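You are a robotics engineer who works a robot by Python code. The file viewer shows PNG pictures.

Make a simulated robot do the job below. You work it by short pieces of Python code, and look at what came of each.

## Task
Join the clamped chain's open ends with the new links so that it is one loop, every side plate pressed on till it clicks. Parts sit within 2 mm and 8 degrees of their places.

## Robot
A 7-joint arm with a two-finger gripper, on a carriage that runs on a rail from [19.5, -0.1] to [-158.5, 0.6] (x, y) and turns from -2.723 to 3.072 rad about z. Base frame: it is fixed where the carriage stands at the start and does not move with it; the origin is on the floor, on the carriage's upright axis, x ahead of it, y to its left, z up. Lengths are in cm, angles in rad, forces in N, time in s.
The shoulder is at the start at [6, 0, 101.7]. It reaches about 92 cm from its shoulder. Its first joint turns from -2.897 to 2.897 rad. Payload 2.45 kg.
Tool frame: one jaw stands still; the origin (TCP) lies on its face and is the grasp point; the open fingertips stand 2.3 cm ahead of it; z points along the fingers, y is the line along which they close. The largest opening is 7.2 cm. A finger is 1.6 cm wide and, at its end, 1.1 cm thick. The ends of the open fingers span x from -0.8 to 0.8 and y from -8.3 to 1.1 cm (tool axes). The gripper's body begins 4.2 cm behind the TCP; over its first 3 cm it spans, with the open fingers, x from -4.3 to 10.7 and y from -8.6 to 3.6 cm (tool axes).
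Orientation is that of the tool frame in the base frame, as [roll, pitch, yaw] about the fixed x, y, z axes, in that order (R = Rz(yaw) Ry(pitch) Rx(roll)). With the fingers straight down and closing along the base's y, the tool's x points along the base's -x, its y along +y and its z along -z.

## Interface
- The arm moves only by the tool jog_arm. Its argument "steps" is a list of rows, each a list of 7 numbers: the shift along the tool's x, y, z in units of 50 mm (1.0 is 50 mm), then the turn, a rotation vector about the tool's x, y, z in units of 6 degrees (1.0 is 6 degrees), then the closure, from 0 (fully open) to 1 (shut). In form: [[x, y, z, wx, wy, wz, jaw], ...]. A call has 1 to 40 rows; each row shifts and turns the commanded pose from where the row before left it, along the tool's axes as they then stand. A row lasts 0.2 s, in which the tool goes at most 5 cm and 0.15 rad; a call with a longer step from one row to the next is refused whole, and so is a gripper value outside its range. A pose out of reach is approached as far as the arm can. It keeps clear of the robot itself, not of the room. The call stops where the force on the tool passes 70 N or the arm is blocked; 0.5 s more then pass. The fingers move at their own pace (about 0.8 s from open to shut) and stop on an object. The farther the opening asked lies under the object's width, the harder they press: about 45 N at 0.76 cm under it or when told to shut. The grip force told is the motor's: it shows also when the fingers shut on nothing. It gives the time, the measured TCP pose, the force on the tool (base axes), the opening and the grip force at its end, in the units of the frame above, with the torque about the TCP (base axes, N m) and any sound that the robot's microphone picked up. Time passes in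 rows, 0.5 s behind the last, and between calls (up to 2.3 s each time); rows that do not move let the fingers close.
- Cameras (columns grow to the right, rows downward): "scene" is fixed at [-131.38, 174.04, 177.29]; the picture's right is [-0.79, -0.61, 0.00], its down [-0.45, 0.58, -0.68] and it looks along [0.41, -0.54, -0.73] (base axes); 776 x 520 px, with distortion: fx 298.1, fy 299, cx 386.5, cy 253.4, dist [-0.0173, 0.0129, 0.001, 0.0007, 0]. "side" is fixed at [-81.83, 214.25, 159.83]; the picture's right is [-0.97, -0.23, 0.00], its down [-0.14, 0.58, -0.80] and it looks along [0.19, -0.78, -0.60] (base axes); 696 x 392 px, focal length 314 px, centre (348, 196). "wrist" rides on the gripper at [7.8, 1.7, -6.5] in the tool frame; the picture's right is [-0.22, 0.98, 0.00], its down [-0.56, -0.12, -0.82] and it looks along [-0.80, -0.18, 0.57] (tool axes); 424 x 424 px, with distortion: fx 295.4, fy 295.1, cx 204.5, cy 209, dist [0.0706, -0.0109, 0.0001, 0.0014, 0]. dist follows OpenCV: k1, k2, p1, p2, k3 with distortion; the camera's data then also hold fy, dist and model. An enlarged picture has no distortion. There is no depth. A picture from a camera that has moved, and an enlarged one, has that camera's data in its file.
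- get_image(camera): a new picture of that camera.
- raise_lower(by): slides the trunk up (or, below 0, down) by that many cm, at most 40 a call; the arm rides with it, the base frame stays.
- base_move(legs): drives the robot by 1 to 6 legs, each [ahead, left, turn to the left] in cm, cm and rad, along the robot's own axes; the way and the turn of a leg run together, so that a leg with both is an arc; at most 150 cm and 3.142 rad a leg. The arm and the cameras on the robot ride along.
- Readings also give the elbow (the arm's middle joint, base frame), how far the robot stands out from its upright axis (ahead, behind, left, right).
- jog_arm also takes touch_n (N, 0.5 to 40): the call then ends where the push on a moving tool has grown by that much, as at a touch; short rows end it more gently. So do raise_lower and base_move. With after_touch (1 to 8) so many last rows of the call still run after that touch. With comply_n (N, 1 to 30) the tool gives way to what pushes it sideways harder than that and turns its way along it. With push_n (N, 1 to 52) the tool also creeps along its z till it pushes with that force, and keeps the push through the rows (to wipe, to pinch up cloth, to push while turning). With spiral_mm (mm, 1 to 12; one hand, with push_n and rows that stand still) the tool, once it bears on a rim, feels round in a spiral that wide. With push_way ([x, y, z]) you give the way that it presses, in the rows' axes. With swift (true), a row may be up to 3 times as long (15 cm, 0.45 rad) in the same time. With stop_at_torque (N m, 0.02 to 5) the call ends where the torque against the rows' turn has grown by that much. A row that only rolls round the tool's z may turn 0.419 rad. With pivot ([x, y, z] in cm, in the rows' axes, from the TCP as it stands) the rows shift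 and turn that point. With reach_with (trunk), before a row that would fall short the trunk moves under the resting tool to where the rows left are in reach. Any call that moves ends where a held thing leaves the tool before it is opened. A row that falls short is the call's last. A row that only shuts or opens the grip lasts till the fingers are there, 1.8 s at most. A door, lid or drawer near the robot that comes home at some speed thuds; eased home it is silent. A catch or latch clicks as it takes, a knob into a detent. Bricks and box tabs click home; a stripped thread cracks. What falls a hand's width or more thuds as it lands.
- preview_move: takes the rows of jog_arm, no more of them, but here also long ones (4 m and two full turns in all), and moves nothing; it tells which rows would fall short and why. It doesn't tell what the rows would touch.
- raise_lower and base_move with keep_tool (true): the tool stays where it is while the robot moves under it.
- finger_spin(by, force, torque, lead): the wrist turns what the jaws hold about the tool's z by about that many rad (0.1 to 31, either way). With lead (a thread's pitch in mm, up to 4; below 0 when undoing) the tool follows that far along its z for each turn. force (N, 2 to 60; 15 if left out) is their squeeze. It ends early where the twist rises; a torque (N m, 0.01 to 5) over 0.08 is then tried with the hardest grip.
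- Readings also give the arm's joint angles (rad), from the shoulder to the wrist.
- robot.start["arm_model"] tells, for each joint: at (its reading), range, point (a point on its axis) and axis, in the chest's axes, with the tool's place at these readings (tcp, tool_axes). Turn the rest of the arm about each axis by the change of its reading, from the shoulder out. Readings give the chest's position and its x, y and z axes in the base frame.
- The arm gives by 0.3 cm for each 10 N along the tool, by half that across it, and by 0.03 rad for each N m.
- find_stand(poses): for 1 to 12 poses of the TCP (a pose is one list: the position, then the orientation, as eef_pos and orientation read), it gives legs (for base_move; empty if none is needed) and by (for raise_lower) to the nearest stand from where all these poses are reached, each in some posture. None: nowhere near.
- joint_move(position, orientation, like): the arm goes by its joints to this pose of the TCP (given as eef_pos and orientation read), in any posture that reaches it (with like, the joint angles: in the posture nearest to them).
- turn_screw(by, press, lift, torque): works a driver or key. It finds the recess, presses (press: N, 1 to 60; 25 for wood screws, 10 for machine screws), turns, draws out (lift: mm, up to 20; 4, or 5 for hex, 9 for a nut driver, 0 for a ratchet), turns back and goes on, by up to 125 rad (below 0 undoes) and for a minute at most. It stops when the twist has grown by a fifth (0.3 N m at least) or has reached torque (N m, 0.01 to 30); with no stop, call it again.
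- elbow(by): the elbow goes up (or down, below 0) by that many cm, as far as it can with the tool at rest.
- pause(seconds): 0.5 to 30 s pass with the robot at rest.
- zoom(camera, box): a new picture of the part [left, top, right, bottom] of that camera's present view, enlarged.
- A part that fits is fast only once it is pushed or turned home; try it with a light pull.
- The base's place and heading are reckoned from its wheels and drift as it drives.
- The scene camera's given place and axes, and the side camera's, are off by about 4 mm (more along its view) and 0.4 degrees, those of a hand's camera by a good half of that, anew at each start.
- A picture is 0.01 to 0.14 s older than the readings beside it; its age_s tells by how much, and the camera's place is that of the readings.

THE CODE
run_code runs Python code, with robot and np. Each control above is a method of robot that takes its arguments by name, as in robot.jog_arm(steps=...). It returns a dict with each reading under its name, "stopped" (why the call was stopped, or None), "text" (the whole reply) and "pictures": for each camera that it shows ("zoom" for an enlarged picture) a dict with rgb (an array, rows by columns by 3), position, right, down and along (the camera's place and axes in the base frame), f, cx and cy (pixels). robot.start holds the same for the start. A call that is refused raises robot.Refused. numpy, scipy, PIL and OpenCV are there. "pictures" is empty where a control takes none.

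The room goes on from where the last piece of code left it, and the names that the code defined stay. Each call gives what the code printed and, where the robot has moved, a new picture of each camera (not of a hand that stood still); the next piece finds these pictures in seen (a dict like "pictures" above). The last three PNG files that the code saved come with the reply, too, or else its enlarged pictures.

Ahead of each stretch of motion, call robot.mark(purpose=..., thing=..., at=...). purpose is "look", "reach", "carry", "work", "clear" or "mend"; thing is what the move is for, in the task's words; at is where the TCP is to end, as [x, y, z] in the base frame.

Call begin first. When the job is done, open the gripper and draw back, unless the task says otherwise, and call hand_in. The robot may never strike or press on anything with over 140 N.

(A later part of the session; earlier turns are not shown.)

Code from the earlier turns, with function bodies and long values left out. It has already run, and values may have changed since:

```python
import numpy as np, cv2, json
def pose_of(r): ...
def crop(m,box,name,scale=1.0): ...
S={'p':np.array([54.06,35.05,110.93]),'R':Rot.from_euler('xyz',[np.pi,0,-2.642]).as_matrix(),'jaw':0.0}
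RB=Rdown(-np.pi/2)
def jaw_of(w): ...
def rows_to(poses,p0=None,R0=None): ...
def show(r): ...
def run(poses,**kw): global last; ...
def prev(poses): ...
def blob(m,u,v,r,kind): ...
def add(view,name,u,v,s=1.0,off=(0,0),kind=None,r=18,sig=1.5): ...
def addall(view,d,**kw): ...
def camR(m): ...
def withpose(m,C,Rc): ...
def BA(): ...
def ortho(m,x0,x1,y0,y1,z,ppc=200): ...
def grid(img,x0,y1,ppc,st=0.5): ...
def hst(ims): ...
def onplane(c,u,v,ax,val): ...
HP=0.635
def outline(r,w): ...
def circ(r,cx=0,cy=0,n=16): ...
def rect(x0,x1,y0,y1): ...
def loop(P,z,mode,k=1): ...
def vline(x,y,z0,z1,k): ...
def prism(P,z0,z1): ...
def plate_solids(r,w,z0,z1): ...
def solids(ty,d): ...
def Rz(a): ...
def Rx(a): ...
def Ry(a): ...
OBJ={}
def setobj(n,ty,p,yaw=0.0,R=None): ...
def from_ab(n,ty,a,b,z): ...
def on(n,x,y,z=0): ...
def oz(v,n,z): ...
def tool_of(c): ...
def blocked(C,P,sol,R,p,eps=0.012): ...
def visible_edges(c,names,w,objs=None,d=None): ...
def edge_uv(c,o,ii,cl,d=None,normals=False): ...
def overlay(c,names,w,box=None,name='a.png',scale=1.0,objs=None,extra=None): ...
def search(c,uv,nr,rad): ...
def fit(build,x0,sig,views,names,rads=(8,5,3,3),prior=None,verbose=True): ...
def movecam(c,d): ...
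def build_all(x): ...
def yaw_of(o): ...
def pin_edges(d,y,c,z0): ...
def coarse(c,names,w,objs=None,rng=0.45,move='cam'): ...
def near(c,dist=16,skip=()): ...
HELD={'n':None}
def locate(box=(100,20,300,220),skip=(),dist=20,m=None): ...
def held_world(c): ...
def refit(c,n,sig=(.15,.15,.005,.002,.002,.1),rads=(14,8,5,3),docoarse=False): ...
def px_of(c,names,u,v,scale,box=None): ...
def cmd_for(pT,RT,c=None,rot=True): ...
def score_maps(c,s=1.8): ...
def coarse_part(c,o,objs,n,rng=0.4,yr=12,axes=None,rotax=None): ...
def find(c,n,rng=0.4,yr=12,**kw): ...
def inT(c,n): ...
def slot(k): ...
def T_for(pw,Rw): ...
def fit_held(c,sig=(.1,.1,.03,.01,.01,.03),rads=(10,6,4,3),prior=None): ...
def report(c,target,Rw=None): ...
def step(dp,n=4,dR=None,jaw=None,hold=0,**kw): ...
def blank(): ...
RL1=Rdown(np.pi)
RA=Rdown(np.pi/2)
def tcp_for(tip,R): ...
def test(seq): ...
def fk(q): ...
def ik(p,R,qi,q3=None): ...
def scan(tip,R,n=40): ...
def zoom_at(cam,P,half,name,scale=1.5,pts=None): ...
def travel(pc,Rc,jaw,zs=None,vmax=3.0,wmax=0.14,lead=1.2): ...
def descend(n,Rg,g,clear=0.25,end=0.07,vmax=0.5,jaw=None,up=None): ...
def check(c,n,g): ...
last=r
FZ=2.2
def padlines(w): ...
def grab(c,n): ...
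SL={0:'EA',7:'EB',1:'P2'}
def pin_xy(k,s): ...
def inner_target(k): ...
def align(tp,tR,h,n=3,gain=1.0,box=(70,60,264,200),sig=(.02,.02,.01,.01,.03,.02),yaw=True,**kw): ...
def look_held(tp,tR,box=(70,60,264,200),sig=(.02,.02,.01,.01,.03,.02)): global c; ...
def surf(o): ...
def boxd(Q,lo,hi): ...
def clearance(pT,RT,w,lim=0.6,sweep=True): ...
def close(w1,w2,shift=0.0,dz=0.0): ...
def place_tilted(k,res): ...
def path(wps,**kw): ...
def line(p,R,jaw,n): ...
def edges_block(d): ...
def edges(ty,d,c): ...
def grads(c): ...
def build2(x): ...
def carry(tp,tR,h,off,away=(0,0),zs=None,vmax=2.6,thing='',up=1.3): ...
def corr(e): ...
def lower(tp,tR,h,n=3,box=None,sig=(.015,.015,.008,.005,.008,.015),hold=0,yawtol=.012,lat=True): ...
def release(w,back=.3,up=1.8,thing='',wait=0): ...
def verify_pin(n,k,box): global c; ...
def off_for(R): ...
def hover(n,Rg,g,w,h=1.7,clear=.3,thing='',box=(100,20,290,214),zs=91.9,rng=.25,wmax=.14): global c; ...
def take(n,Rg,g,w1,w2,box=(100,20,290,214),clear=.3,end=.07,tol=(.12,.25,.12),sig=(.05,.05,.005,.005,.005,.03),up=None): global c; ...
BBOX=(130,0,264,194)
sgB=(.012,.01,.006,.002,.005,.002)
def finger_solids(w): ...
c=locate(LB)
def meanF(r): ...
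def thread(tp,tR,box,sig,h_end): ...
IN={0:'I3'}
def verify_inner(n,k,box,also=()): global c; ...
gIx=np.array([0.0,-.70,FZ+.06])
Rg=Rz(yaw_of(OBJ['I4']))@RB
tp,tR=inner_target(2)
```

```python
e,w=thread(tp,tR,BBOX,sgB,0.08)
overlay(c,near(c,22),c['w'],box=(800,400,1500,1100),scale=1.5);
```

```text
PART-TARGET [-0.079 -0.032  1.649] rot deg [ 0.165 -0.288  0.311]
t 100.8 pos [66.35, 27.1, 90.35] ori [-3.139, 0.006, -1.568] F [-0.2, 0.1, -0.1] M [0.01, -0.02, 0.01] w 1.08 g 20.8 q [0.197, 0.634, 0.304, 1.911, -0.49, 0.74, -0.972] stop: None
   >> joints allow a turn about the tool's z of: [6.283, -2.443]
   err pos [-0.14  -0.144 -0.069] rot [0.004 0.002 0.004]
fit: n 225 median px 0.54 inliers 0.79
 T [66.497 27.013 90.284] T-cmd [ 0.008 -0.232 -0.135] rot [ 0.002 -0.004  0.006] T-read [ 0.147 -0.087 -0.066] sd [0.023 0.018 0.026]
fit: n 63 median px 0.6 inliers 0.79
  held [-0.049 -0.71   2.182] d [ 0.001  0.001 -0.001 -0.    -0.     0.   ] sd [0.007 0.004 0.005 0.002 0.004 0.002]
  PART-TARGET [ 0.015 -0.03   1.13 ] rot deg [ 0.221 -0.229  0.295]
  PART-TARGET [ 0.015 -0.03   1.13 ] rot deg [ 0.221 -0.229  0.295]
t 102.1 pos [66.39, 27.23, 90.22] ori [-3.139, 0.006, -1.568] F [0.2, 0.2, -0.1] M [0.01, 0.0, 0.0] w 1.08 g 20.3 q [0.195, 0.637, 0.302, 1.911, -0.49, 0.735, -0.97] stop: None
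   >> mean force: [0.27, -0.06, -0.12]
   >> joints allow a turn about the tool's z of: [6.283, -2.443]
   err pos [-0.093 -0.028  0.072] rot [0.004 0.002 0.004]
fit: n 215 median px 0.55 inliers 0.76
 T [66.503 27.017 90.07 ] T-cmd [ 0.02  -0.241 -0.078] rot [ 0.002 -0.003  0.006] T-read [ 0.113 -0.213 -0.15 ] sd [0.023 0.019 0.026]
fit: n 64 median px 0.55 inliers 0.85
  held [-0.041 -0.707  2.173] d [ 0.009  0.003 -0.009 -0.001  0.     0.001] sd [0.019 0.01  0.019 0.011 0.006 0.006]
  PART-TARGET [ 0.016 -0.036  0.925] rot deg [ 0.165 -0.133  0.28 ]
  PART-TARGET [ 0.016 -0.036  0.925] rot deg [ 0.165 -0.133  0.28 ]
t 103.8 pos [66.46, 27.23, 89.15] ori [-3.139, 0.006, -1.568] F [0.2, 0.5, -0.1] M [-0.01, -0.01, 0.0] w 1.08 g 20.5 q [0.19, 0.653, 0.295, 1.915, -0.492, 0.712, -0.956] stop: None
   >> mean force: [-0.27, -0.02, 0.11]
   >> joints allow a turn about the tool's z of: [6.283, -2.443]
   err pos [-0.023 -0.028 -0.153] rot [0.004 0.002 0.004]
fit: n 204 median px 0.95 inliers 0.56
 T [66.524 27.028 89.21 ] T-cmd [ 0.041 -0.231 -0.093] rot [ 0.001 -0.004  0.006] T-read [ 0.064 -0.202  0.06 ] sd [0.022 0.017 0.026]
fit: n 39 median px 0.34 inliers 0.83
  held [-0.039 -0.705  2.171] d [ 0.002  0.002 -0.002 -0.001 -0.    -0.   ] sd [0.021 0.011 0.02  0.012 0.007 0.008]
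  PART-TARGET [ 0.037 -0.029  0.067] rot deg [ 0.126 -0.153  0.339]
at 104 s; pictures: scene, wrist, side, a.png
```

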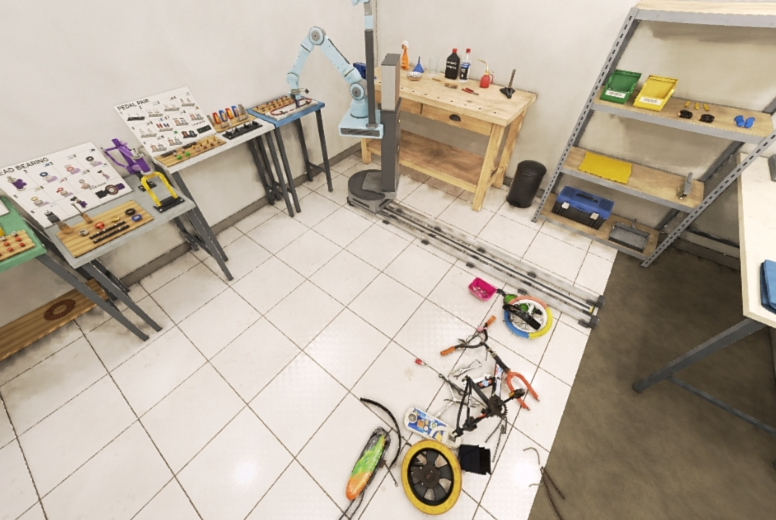

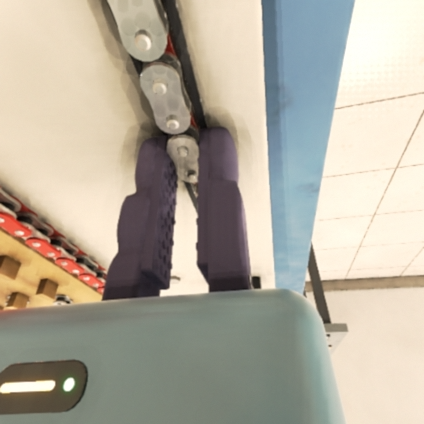

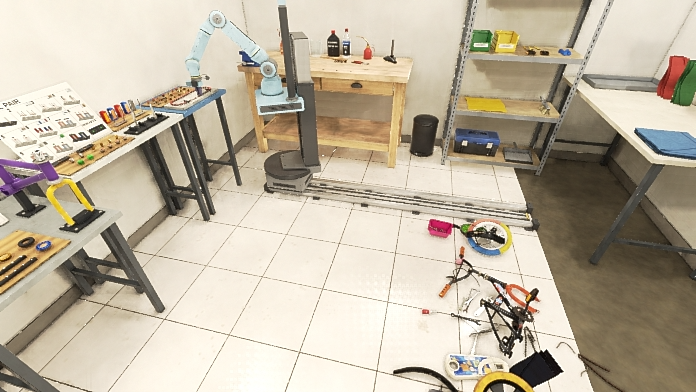

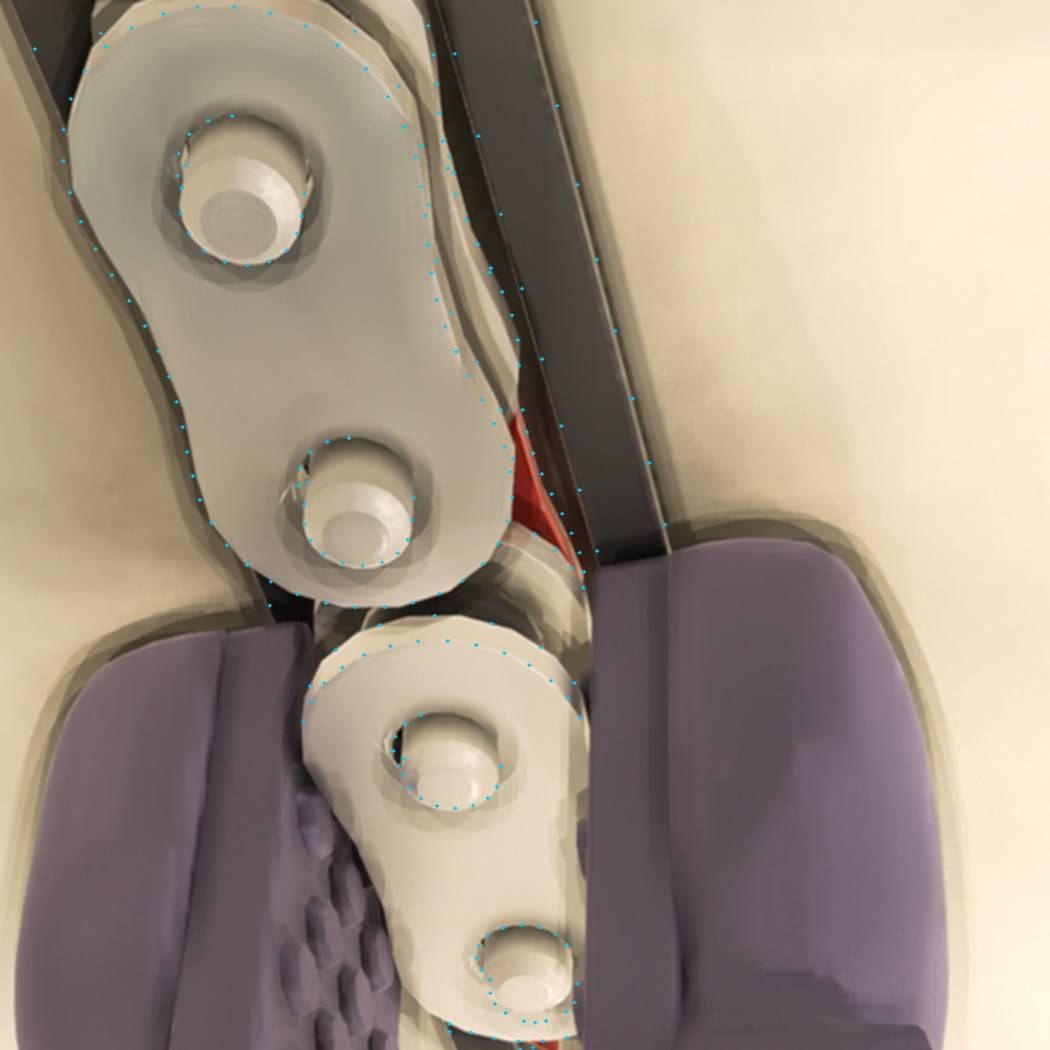

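```python
r=release(1.9,back=.35,up=2.0,thing='inner link on the third pair of pins')
verify_inner('I4',2,BBOX);overlay(c,near(c,22),c['w'],scale=1.0,name='b.png')
def g_pin_a(n,Rg,xt=.29,z=.42):
    o=OBJ[n];d=o['R'][:,1];return np.array([xt,-.28,FZ])+Rg.T@(d*HP-np.array([0,0,z]))
Rg=RA.copy();gP5=g_pin_a('P5',Rg);o=OBJ['P5'];pT=o['p']-Rg@(gP5+[0,-.25,0]);print(gP5,clearance(pT,Rg,1.1))
pc=pT+[0,0,1.7]-off_for(Rg);p0=S['p'];jo=jaw_of(1.1)
pl=path([(p0+[.5,0,.9],S['R'],S['jaw']),(np.r_[(p0[:2]+pc[:2])/2,92.4],RL1,jo),(pc+[-.6,0,1.6],Rg,jo),(pc,Rg,jo)],vmax=3,wmax=.14,blend=.8);print(len(pl));r=prev(pl);assert r['text'].startswith('every')
robot.mark(purpose='reach',thing='pin link beside the fifth block',at=list(pc-[0,0,1.7]))
r=run(pl)
ABOX=(70,20,300,214)
c=locate(ABOX,skip=('P5',));find(c,'P5',rng=.25,yr=6);overlay(c,near(c,22),c['w'],scale=1.0);
```

```text
t 105.6 pos [66.13, 27.28, 91.23] ori [-3.132, -0.003, -1.567] F [-0.4, -0.1, -1.1] M [0.03, -0.01, -0.03] w 1.89 g 0.1 q [0.188, 0.611, 0.304, 1.916, -0.494, 0.757, -0.97] stop: None
   >> joints allow a turn about the tool's z of: [6.283, -2.443]
   err pos [-0.003  0.021 -0.071] rot [-0.005 -0.005  0.005]
  pin spacing 1.351
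fit: n 188 median px 0.91 inliers 0.64
 T [66.147 27.115 91.191] T-cmd [ 0.014 -0.144 -0.111] rot [-0.005 -0.009  0.006] T-read [ 0.017 -0.165 -0.039] sd [0.028 0.027 0.033]
fit: n 91 median px 0.51 inliers 0.85
  I4 [67.249 27.091 86.945] yaw 0.25 up [-0.002 -0.003  1.   ] moved [ 0.037 -0.012 -0.033] sd [0.01  0.027 0.032 0.008 0.009 0.006]
  off its seat by [ 0.037 -0.012 -0.033] [-0.002 -0.003  1.   ]
fit: n 31 median px 0.36 inliers 1.0
  P1 [67.22  25.798 86.828] yaw -0.27 up [ 0. -0.  1.] moved [0.012 0.004 0.   ] sd [0.005 0.007 0.003 0.002 0.002 0.007]
fit: n 42 median px 0.66 inliers 0.74
  P3 [67.223 28.357 86.828] yaw 0.8 up [ 0. -0.  1.] moved [ 0.021 -0.057 -0.   ] sd [0.007 0.014 0.003 0.002 0.002 0.009]
  pin spacing 1.29
fit: n 91 median px 0.62 inliers 0.85
  I4 [67.237 27.066 86.978] yaw 0.09 up [0. 0. 1.] moved [ 0.01  -0.011 -0.   ] sd [0.003 0.005 0.003 0.002 0.002 0.006]
[ 0.924 -0.245  2.62 ] [('a5', 'mov', 0.15), ('P5', 'fix', 0.27), ('P5', 'mov', 0.29)]
26
every row is in reach
t 111.2 pos [84.85, 35.1, 90.13] ori [3.141, 0.004, 1.576] F [0.3, 0.4, 0.2] M [-0.01, -0.01, 0.01] w 1.08 g 0.0 q [-0.187, 1.103, -0.503, 0.937, 0.07, 1.421, 1.417] stop: None
   >> joints allow a turn about the tool's z of: [2.618, -4.887]
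   err pos [-0.078  0.17  -0.039] rot [-0.004 -0.001  0.005]
fit: n 150 median px 0.68 inliers 0.73
 T [85.242 34.947 90.208] T-cmd [0.313 0.018 0.039] rot [0.    0.006 0.006] T-read [ 0.392 -0.153  0.078] sd [0.024 0.013 0.02 ]
fit: n 98 median px 0.44 inliers 0.87
  P5 [84.827 35.756 85.819] yaw -3.03 up [-0.  0.  1.] moved [-0.006 -0.008  0.001] sd [0.003 0.006 0.005 0.002 0.002 0.004]
  total move [ 0.004 -0.018  0.001]
at 111 s; pictures: scene, wrist, side, b.png, a.png
```

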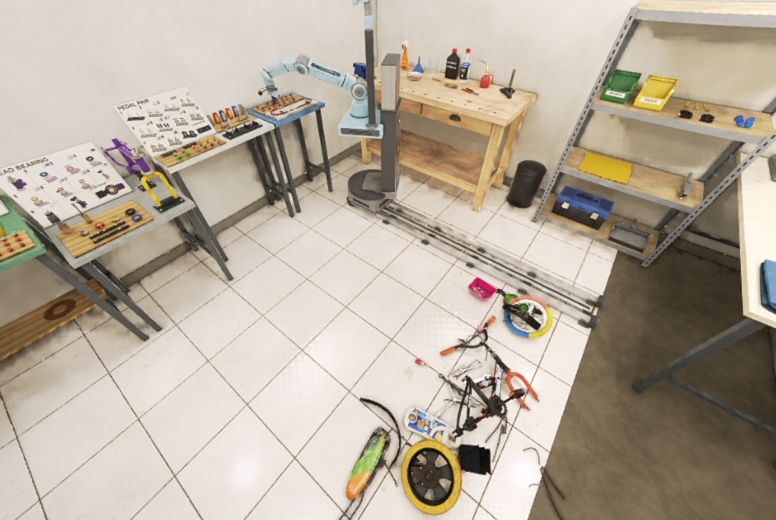

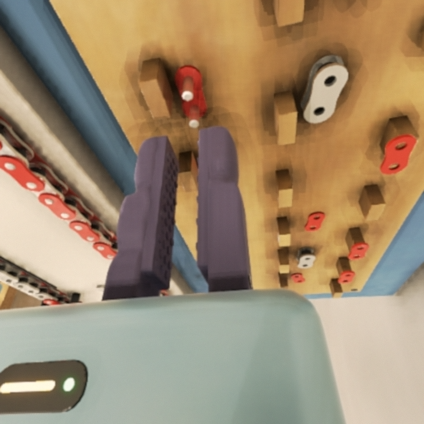

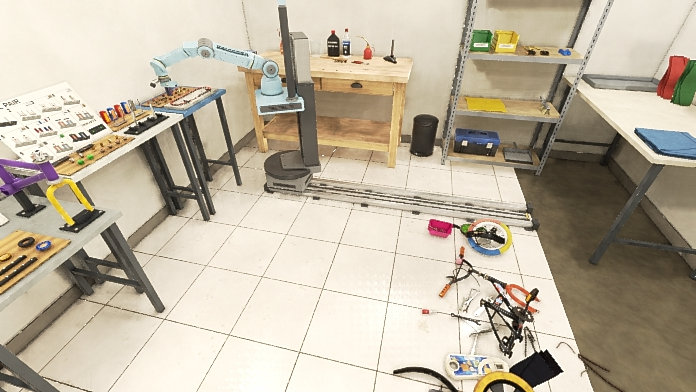

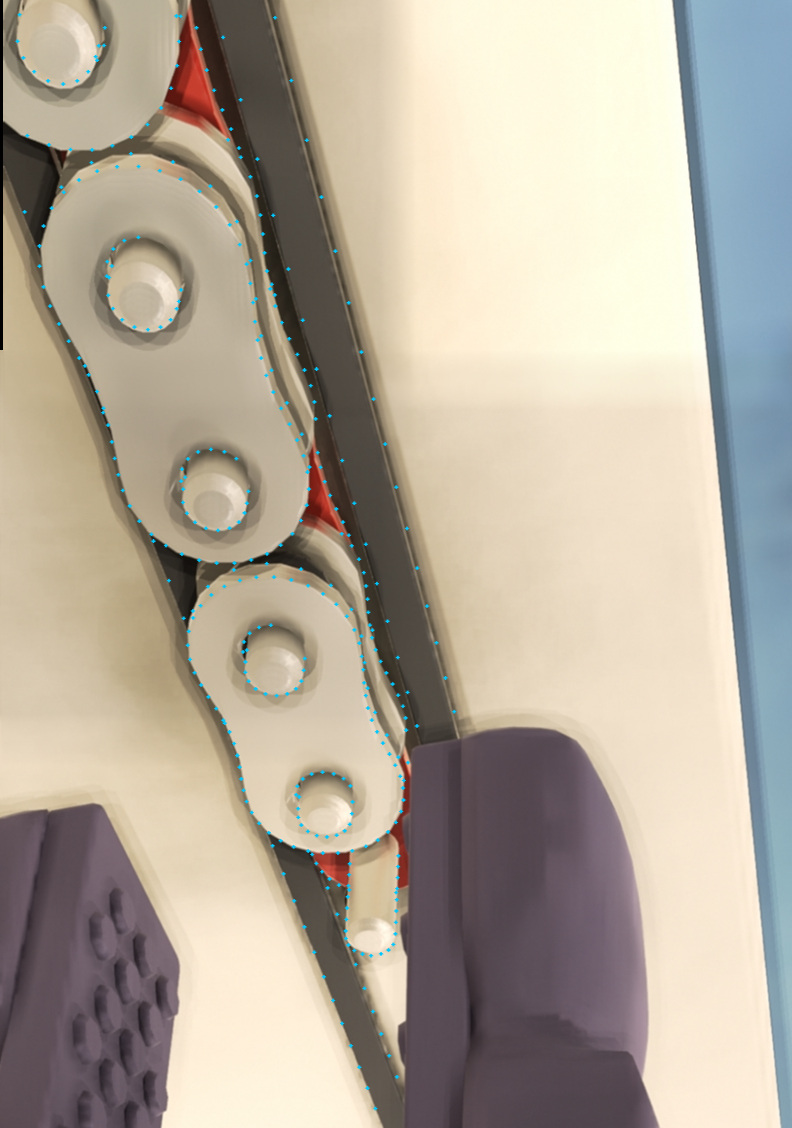

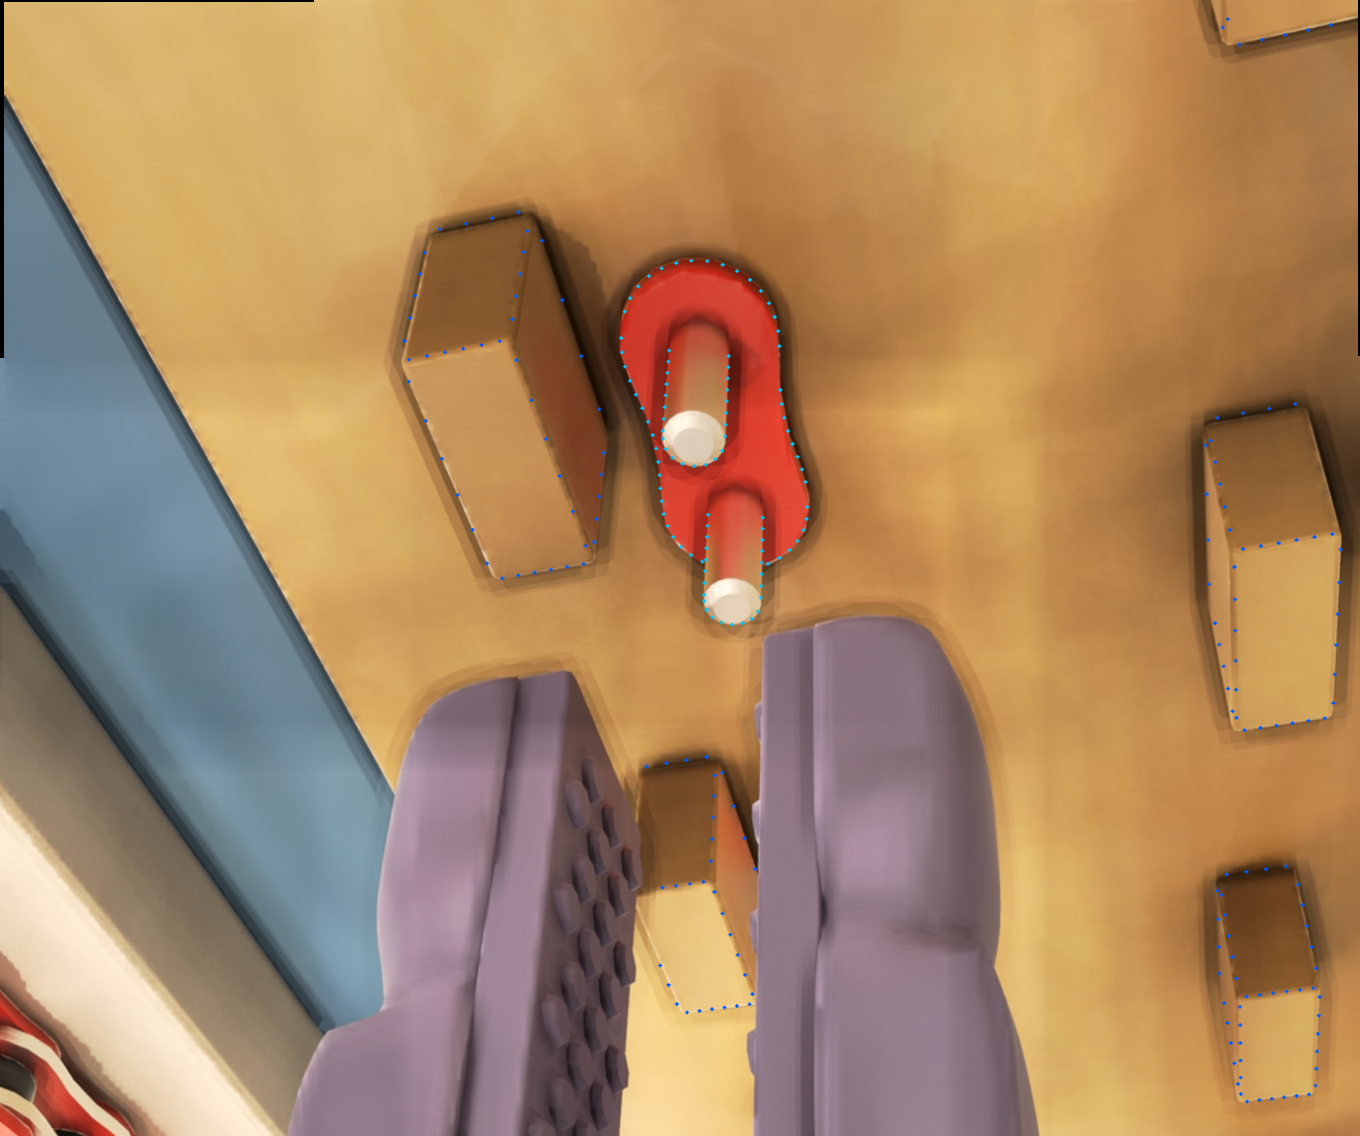

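```python
EXTRA={'v':np.zeros(3)}
def descend(n,Rg,g,clear=0.25,end=0.07,vmax=0.5,jaw=None,up=None):
    o=OBJ[n];jaw=S['jaw'] if jaw is None else jaw
    pc,Rc=cmd_for(o['p']-Rg@(g+[0,-end,0]),Rg,rot=False);side=Rg@np.array([0,clear-end,0])+EXTRA['v'];EXTRA['v']=np.zeros(3);h=S['p'][2]-pc[2];up=np.array([0,0,1.]) if up is None else up
    pl=path([(pc+side+up*h*.7,Rc,jaw),(pc+side+up*.05,Rc,jaw)],vmax=vmax,blend=.15)+[(pc+side*.4,Rc,jaw),(pc+side*.12,Rc,jaw)]
    return run(pl)
gP5=g_pin_a('P5',Rg);EXTRA['v']=np.array([0,-.15,0])
take('P5',Rg,gP5,.7,.1,box=ABOX,clear=.25,end=.05,sig=(.05,.08,.005,.003,.01,.1));overlay(c,near(c,22),c['w'],scale=1.0);print(HELD)
```

```text
t 113.0 pos [84.95, 34.87, 88.37] ori [-3.141, 0.002, 1.578] F [-0.3, -0.3, -1.0] M [0.02, 0.0, 0.04] w 1.08 g 0.1 q [-0.185, 1.122, -0.496, 0.951, 0.091, 1.379, 1.424] stop: None
   >> joints allow a turn about the tool's z of: [2.443, -4.887]
   err pos [ 0.116  0.074 -0.03 ] rot [-0.002  0.001  0.007]
fit: n 109 median px 0.66 inliers 0.6
 T [85.268 34.879 88.456] T-cmd [0.434 0.083 0.055] rot [-0.001  0.006  0.01 ] T-read [0.318 0.009 0.086] sd [0.019 0.018 0.018]
fit: n 87 median px 0.76 inliers 0.81
  P5 [84.832 35.761 85.821] yaw -3.0 up [0. 0. 1.] moved [-0.005 -0.005  0.001] sd [0.003 0.007 0.005 0.002 0.002 0.004]
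  total move [0.005 0.005 0.001]
  in tool [ 0.889 -0.413  2.636] minus grip [-0.035 -0.166  0.016]
t 114.3 pos [84.95, 34.86, 88.37] ori [-3.141, 0.002, 1.578] F [0.1, 0.4, 0.0] M [-0.02, 0.01, 0.0] w 0.37 g 41.8 q [-0.185, 1.122, -0.496, 0.953, 0.093, 1.379, 1.424] stop: None
   >> mean force: [0.05, -0.04, -0.18]
   >> joints allow a turn about the tool's z of: [2.443, -4.887]
   err pos [ 0.116  0.064 -0.03 ] rot [-0.002  0.001  0.007]
fit: n 95 median px 0.63 inliers 0.66
 T [85.273 34.872 88.463] T-cmd [0.439 0.076 0.063] rot [-0.001  0.006  0.01 ] T-read [0.323 0.012 0.093] sd [0.021 0.019 0.018]
fit: n 59 median px 0.68 inliers 0.81
  P5 [85.003 35.774 85.82 ] yaw -3.02 up [ 0. -0.  1.] moved [0.025 0.012 0.   ] sd [0.005 0.007 0.005 0.003 0.007 0.008]
  in tool [ 0.908 -0.246  2.643] minus grip [-0.016  0.001  0.023]
{'n': 'P5', 'ty': 'pin', 'p': array([ 0.908, -0.246,  2.643]), 'R': array([[-0.063,  0.998, -0.001],
       [ 0.998,  0.063, -0.006],
       [-0.005, -0.002, -1.   ]])}
at 114 s; pictures: scene, wrist, side, a.png
```

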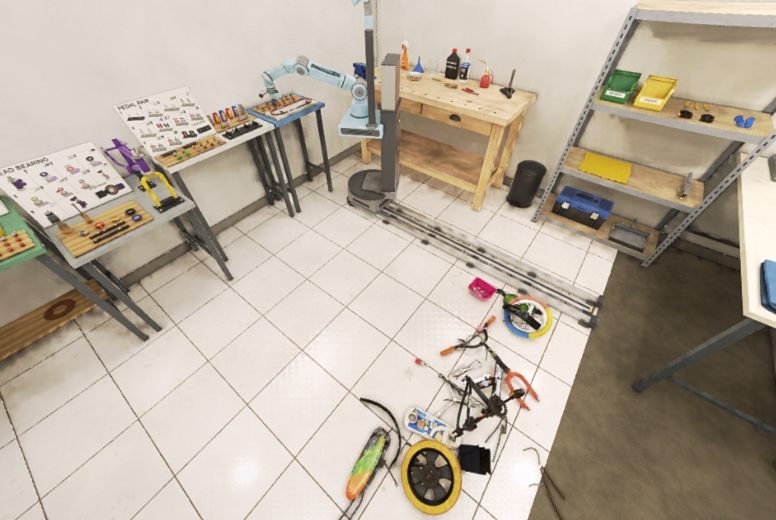

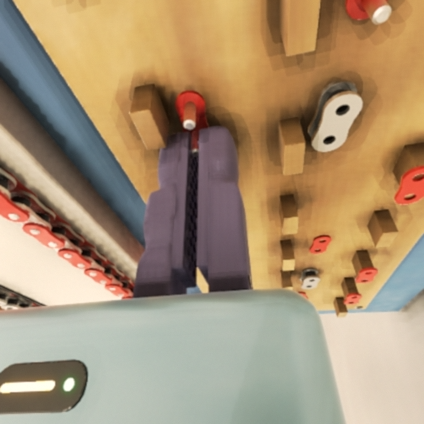

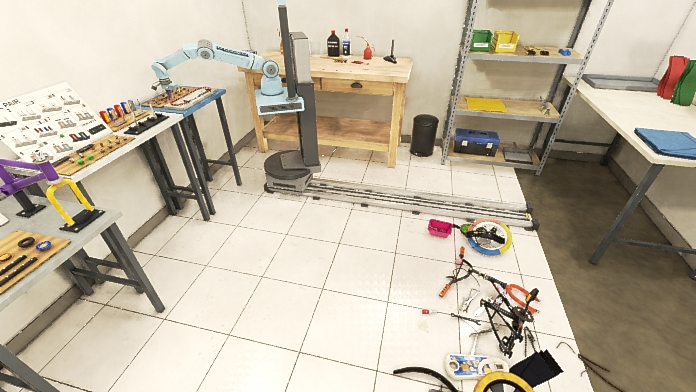

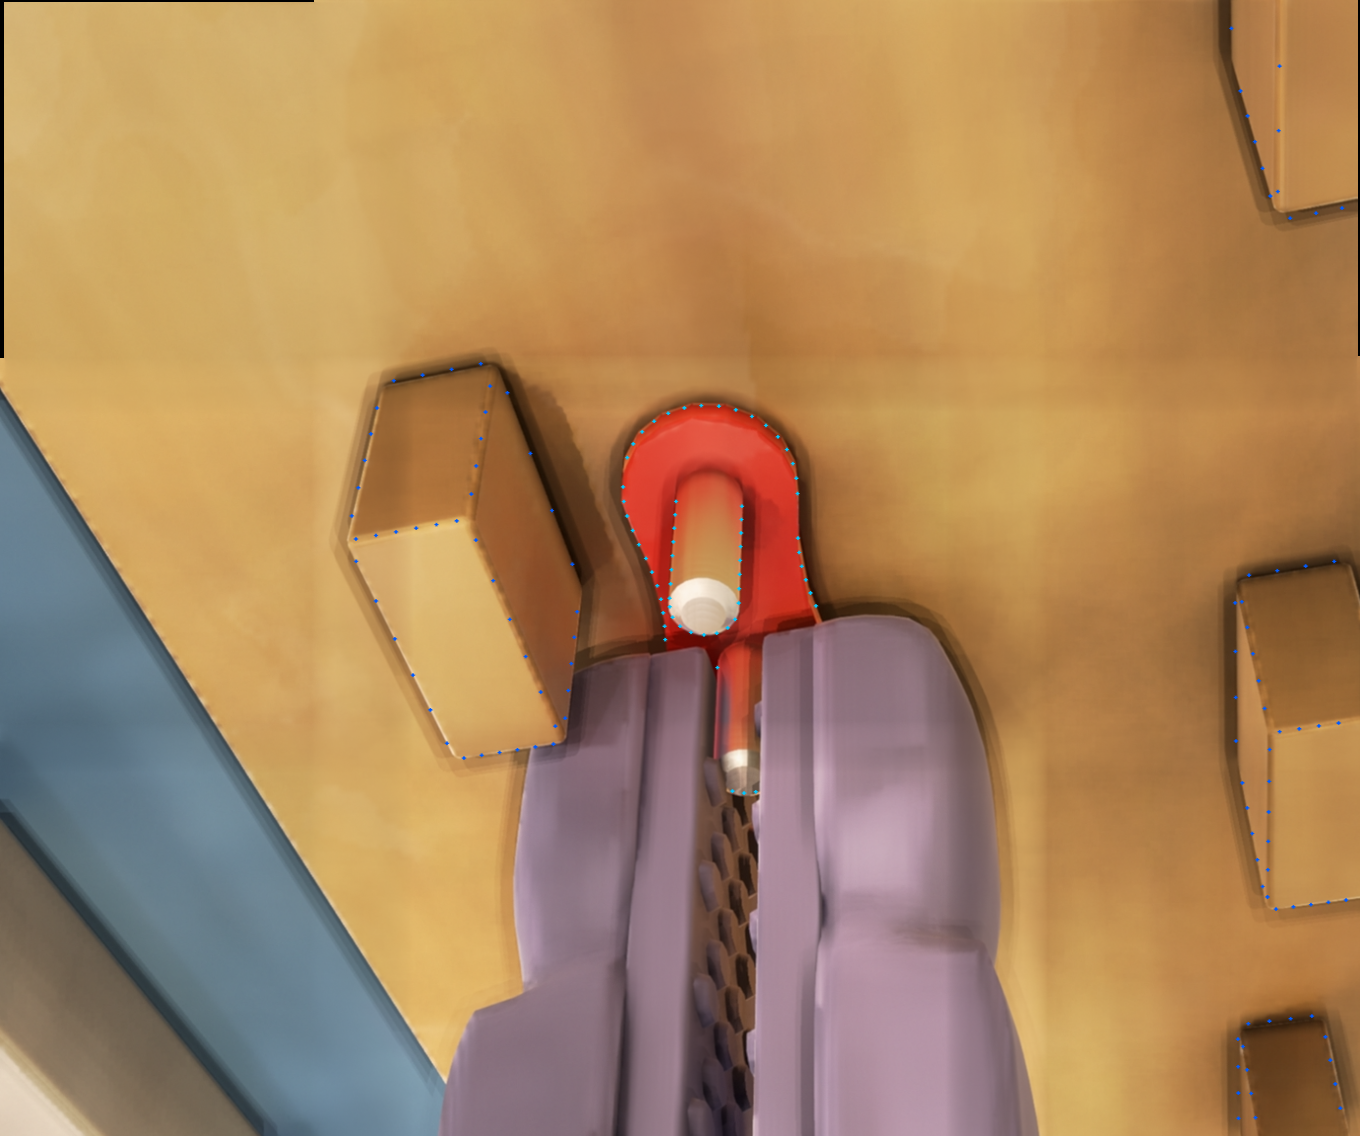

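```python
tp,tR=slot(4),OBJ['G']['R']
r=carry(tp,tR,1.3,np.array([.36,.02,.02]),away=(.1,-.15),thing='pin link to the fourth pocket')
e,w=look_held(tp,tR,BBOX,sig=(.03,.02,.008,.003,.01,.02));overlay(c,near(c,22),c['w'],scale=1.0,name='b.png')
assert np.abs(e[:2]).max()<.25
sgA=(.012,.01,.006,.002,.005,.008)
e,w=lower(tp+[0,.02,0],tR,.2,n=5,box=BBOX,sig=sgA,hold=2);p,R=tool_of(c);print(clearance(p,R,.39))
overlay(c,near(c,22),c['w'],box=(900,300,1500,1000),scale=1.5);
```

```text
t 117.0 pos [67.03, 29.89, 90.65] ori [-3.14, 0.007, 1.636] F [-0.1, -0.5, -0.5] M [-0.01, 0.03, 0.0] w 0.37 g 41.9 q [-0.424, 0.702, -0.508, 1.829, 0.253, 0.86, 1.436] stop: None
   >> joints allow a turn about the tool's z of: [3.142, -5.585]
   err pos [-0.11  -0.102 -0.101] rot [-0.005 -0.004  0.006]
fit: n 155 median px 0.64 inliers 0.8
 T [67.477 29.929 90.66 ] T-cmd [ 0.338 -0.063 -0.091] rot [-0.003  0.     0.004] T-read [0.447 0.039 0.01 ] sd [0.025 0.023 0.035]
fit: n 60 median px 0.48 inliers 0.85
  held [ 0.912 -0.245  2.642] d [ 0.004  0.    -0.001  0.     0.002 -0.002] sd [0.01  0.004 0.008 0.003 0.008 0.007]
  PART-TARGET [-0.026 -0.088  1.187] rot deg [-0.058  0.03   0.336]
  PART-TARGET [-0.026 -0.108  1.187] rot deg [-0.058  0.03   0.336]
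t 118.4 pos [66.98, 30.03, 89.69] ori [-3.14, 0.007, 1.636] F [-1.4, -0.5, -0.8] M [0.0, -0.01, 0.02] w 0.37 g 42.7 q [-0.419, 0.719, -0.499, 1.831, 0.272, 0.84, 1.435] stop: None
   >> mean force: [0.2, -0.38, 0.28]
   >> joints allow a turn about the tool's z of: [3.142, -5.585]
   err pos [-0.172 -0.035 -0.074] rot [-0.005 -0.004  0.006]
fit: n 158 median px 0.63 inliers 0.83
 T [67.467 30.015 89.638] T-cmd [ 0.315 -0.05  -0.126] rot [-0.002  0.     0.004] T-read [ 0.487 -0.015 -0.052] sd [0.022 0.025 0.025]
fit: n 56 median px 0.7 inliers 0.72
  held [ 0.912 -0.243  2.642] d [ 0.     0.002 -0.     0.     0.     0.001] sd [0.007 0.004 0.006 0.002 0.004 0.005]
  PART-TARGET [-0.035 -0.019  0.167] rot deg [0.007 0.047 0.227]
[('P3', 'fix', 0.13), ('P3', 'mov', 0.07)]
at 118 s; pictures: scene, wrist, side, b.png, a.png
```

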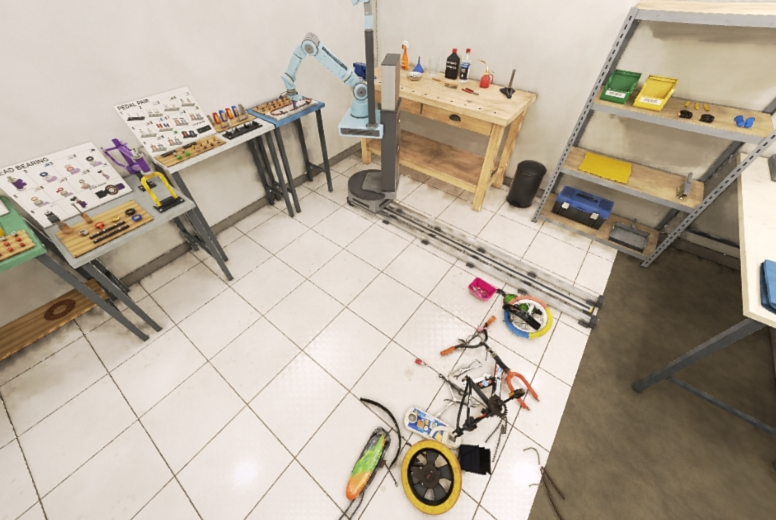

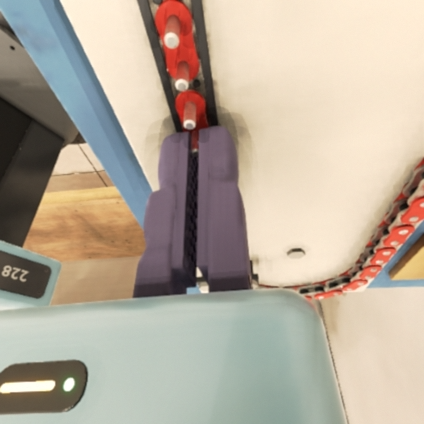

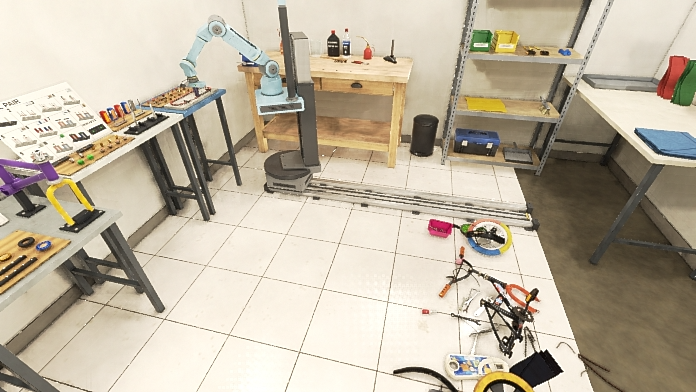

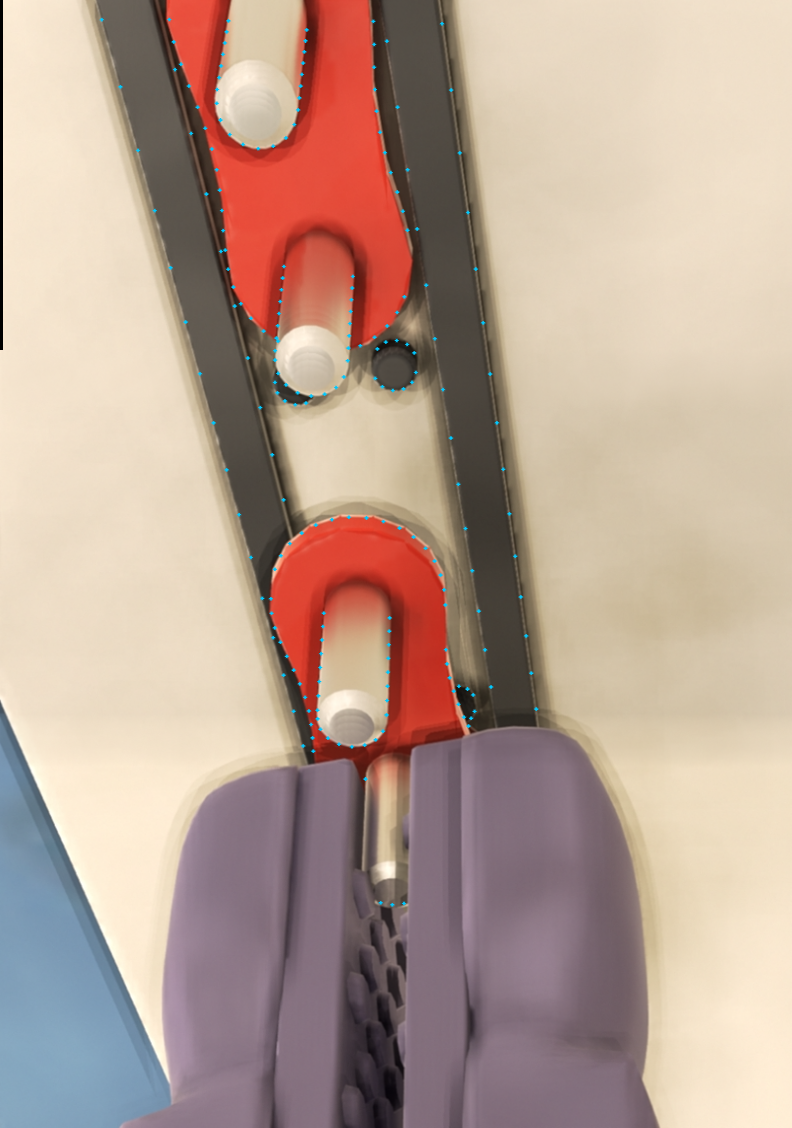

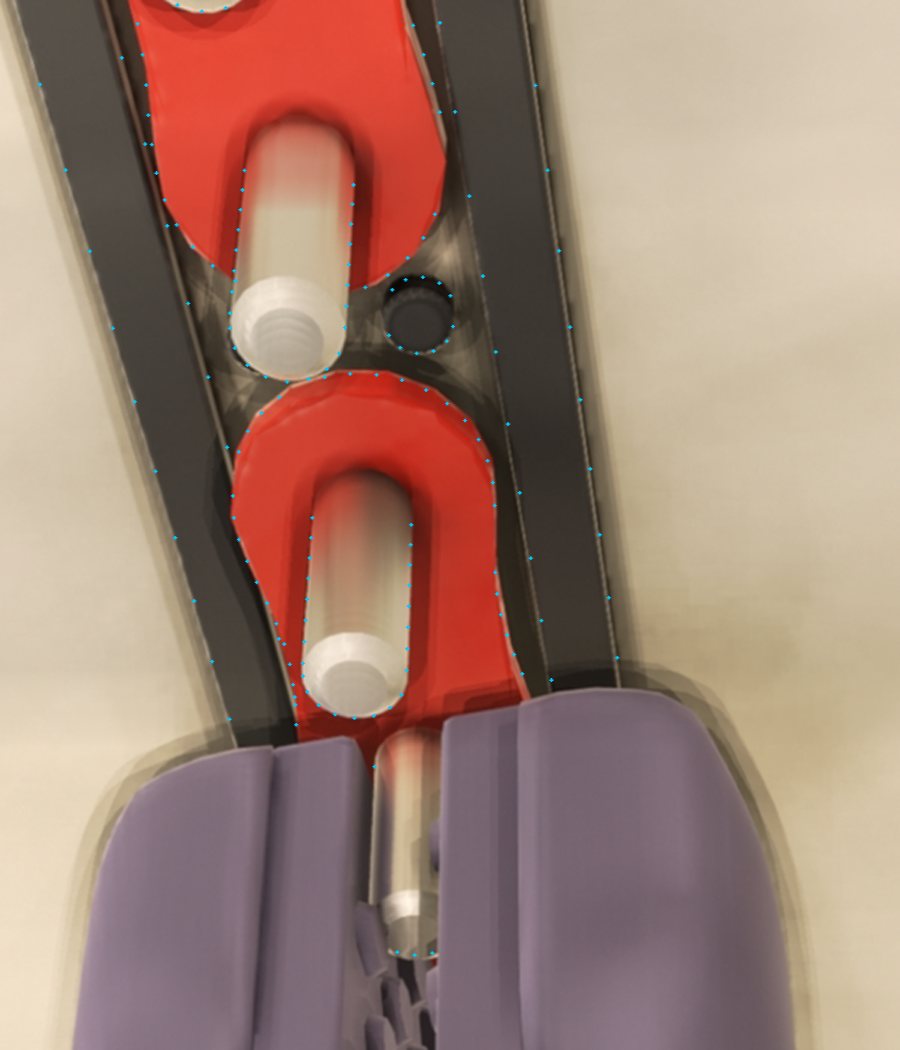

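```python
e,w=lower(tp+[0.01,.01,0],tR,-.01,n=3,hold=2,box=BBOX,sig=sgA)
assert e[2]<.05 and np.abs(e[:2]).max()<.08
r=release(1.1,back=.3,up=2.0,thing='pin link in the fourth pocket')
verify_pin('P5',4,BBOX);overlay(c,near(c,22),c['w'],scale=1.0)
o=OBJ['P6'];print(o['p'],np.degrees(yaw_of(o)))
def reach(pT,R): return round(float(np.linalg.norm((pT-off_for(R)+R@[0,0,-18.16])-np.array([24.57,2.78,101.7]))),2)
for nm,R0_ in(('A',RA),('B',RB)):
  for t in(0,8,12,16,20):
    for ty in(0,3):
        Rg=Ry(np.radians(-ty))@Rx(np.radians(t))@R0_;pa=o['p']-o['R'][:,1]*HP
        xt=0.1 if nm=='A' else -.1
        pT=pa+[0,0,.55]-Rg@np.array([xt,-.28,FZ]);print(nm,t,ty,reach(pT,Rg),reach(pT+[0,0,1.7],Rg),clearance(pT+Rg@[0,.15,0],Rg,.75,lim=.4))
```

```text
PART-TARGET [-0.045 -0.009  0.167] rot deg [0.007 0.047 0.227]
t 119.5 pos [66.99, 30.14, 89.58] ori [-3.14, 0.007, 1.636] F [0.1, -0.4, 0.1] M [0.02, -0.03, 0.02] w 0.37 g 42.1 q [-0.419, 0.719, -0.497, 1.833, 0.274, 0.836, 1.435] stop: None
   >> mean force: [-0.01, 0.01, -0.1]
   >> joints allow a turn about the tool's z of: [3.142, -5.585]
   err pos [-0.182  0.071 -0.008] rot [-0.005 -0.004  0.006]
fit: n 160 median px 0.58 inliers 0.86
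 T [67.462 30.012 89.538] T-cmd [ 0.29  -0.057 -0.05 ] rot [-0.001  0.002  0.003] T-read [ 0.472 -0.128 -0.042] sd [0.022 0.024 0.024]
fit: n 53 median px 0.79 inliers 0.64
  held [ 0.913 -0.243  2.642] d [ 0.001  0.    -0.     0.     0.     0.001] sd [0.008 0.004 0.006 0.002 0.004 0.006]
  PART-TARGET [-0.052 -0.008  0.068] rot deg [0.094 0.12  0.111]
Traceback (most recent call last):
  File "code73", line 2, in <module>
    assert e[2]<.05 and np.abs(e[:2]).max()<.08
           ^^^^^^^^^^^^^^^^^^^^^^^^^^^^^^^^^^^^
AssertionError
at 120 s; pictures: scene, wrist, side, 872_zoom.png, 873_zoom.png, 874_zoom.png
```

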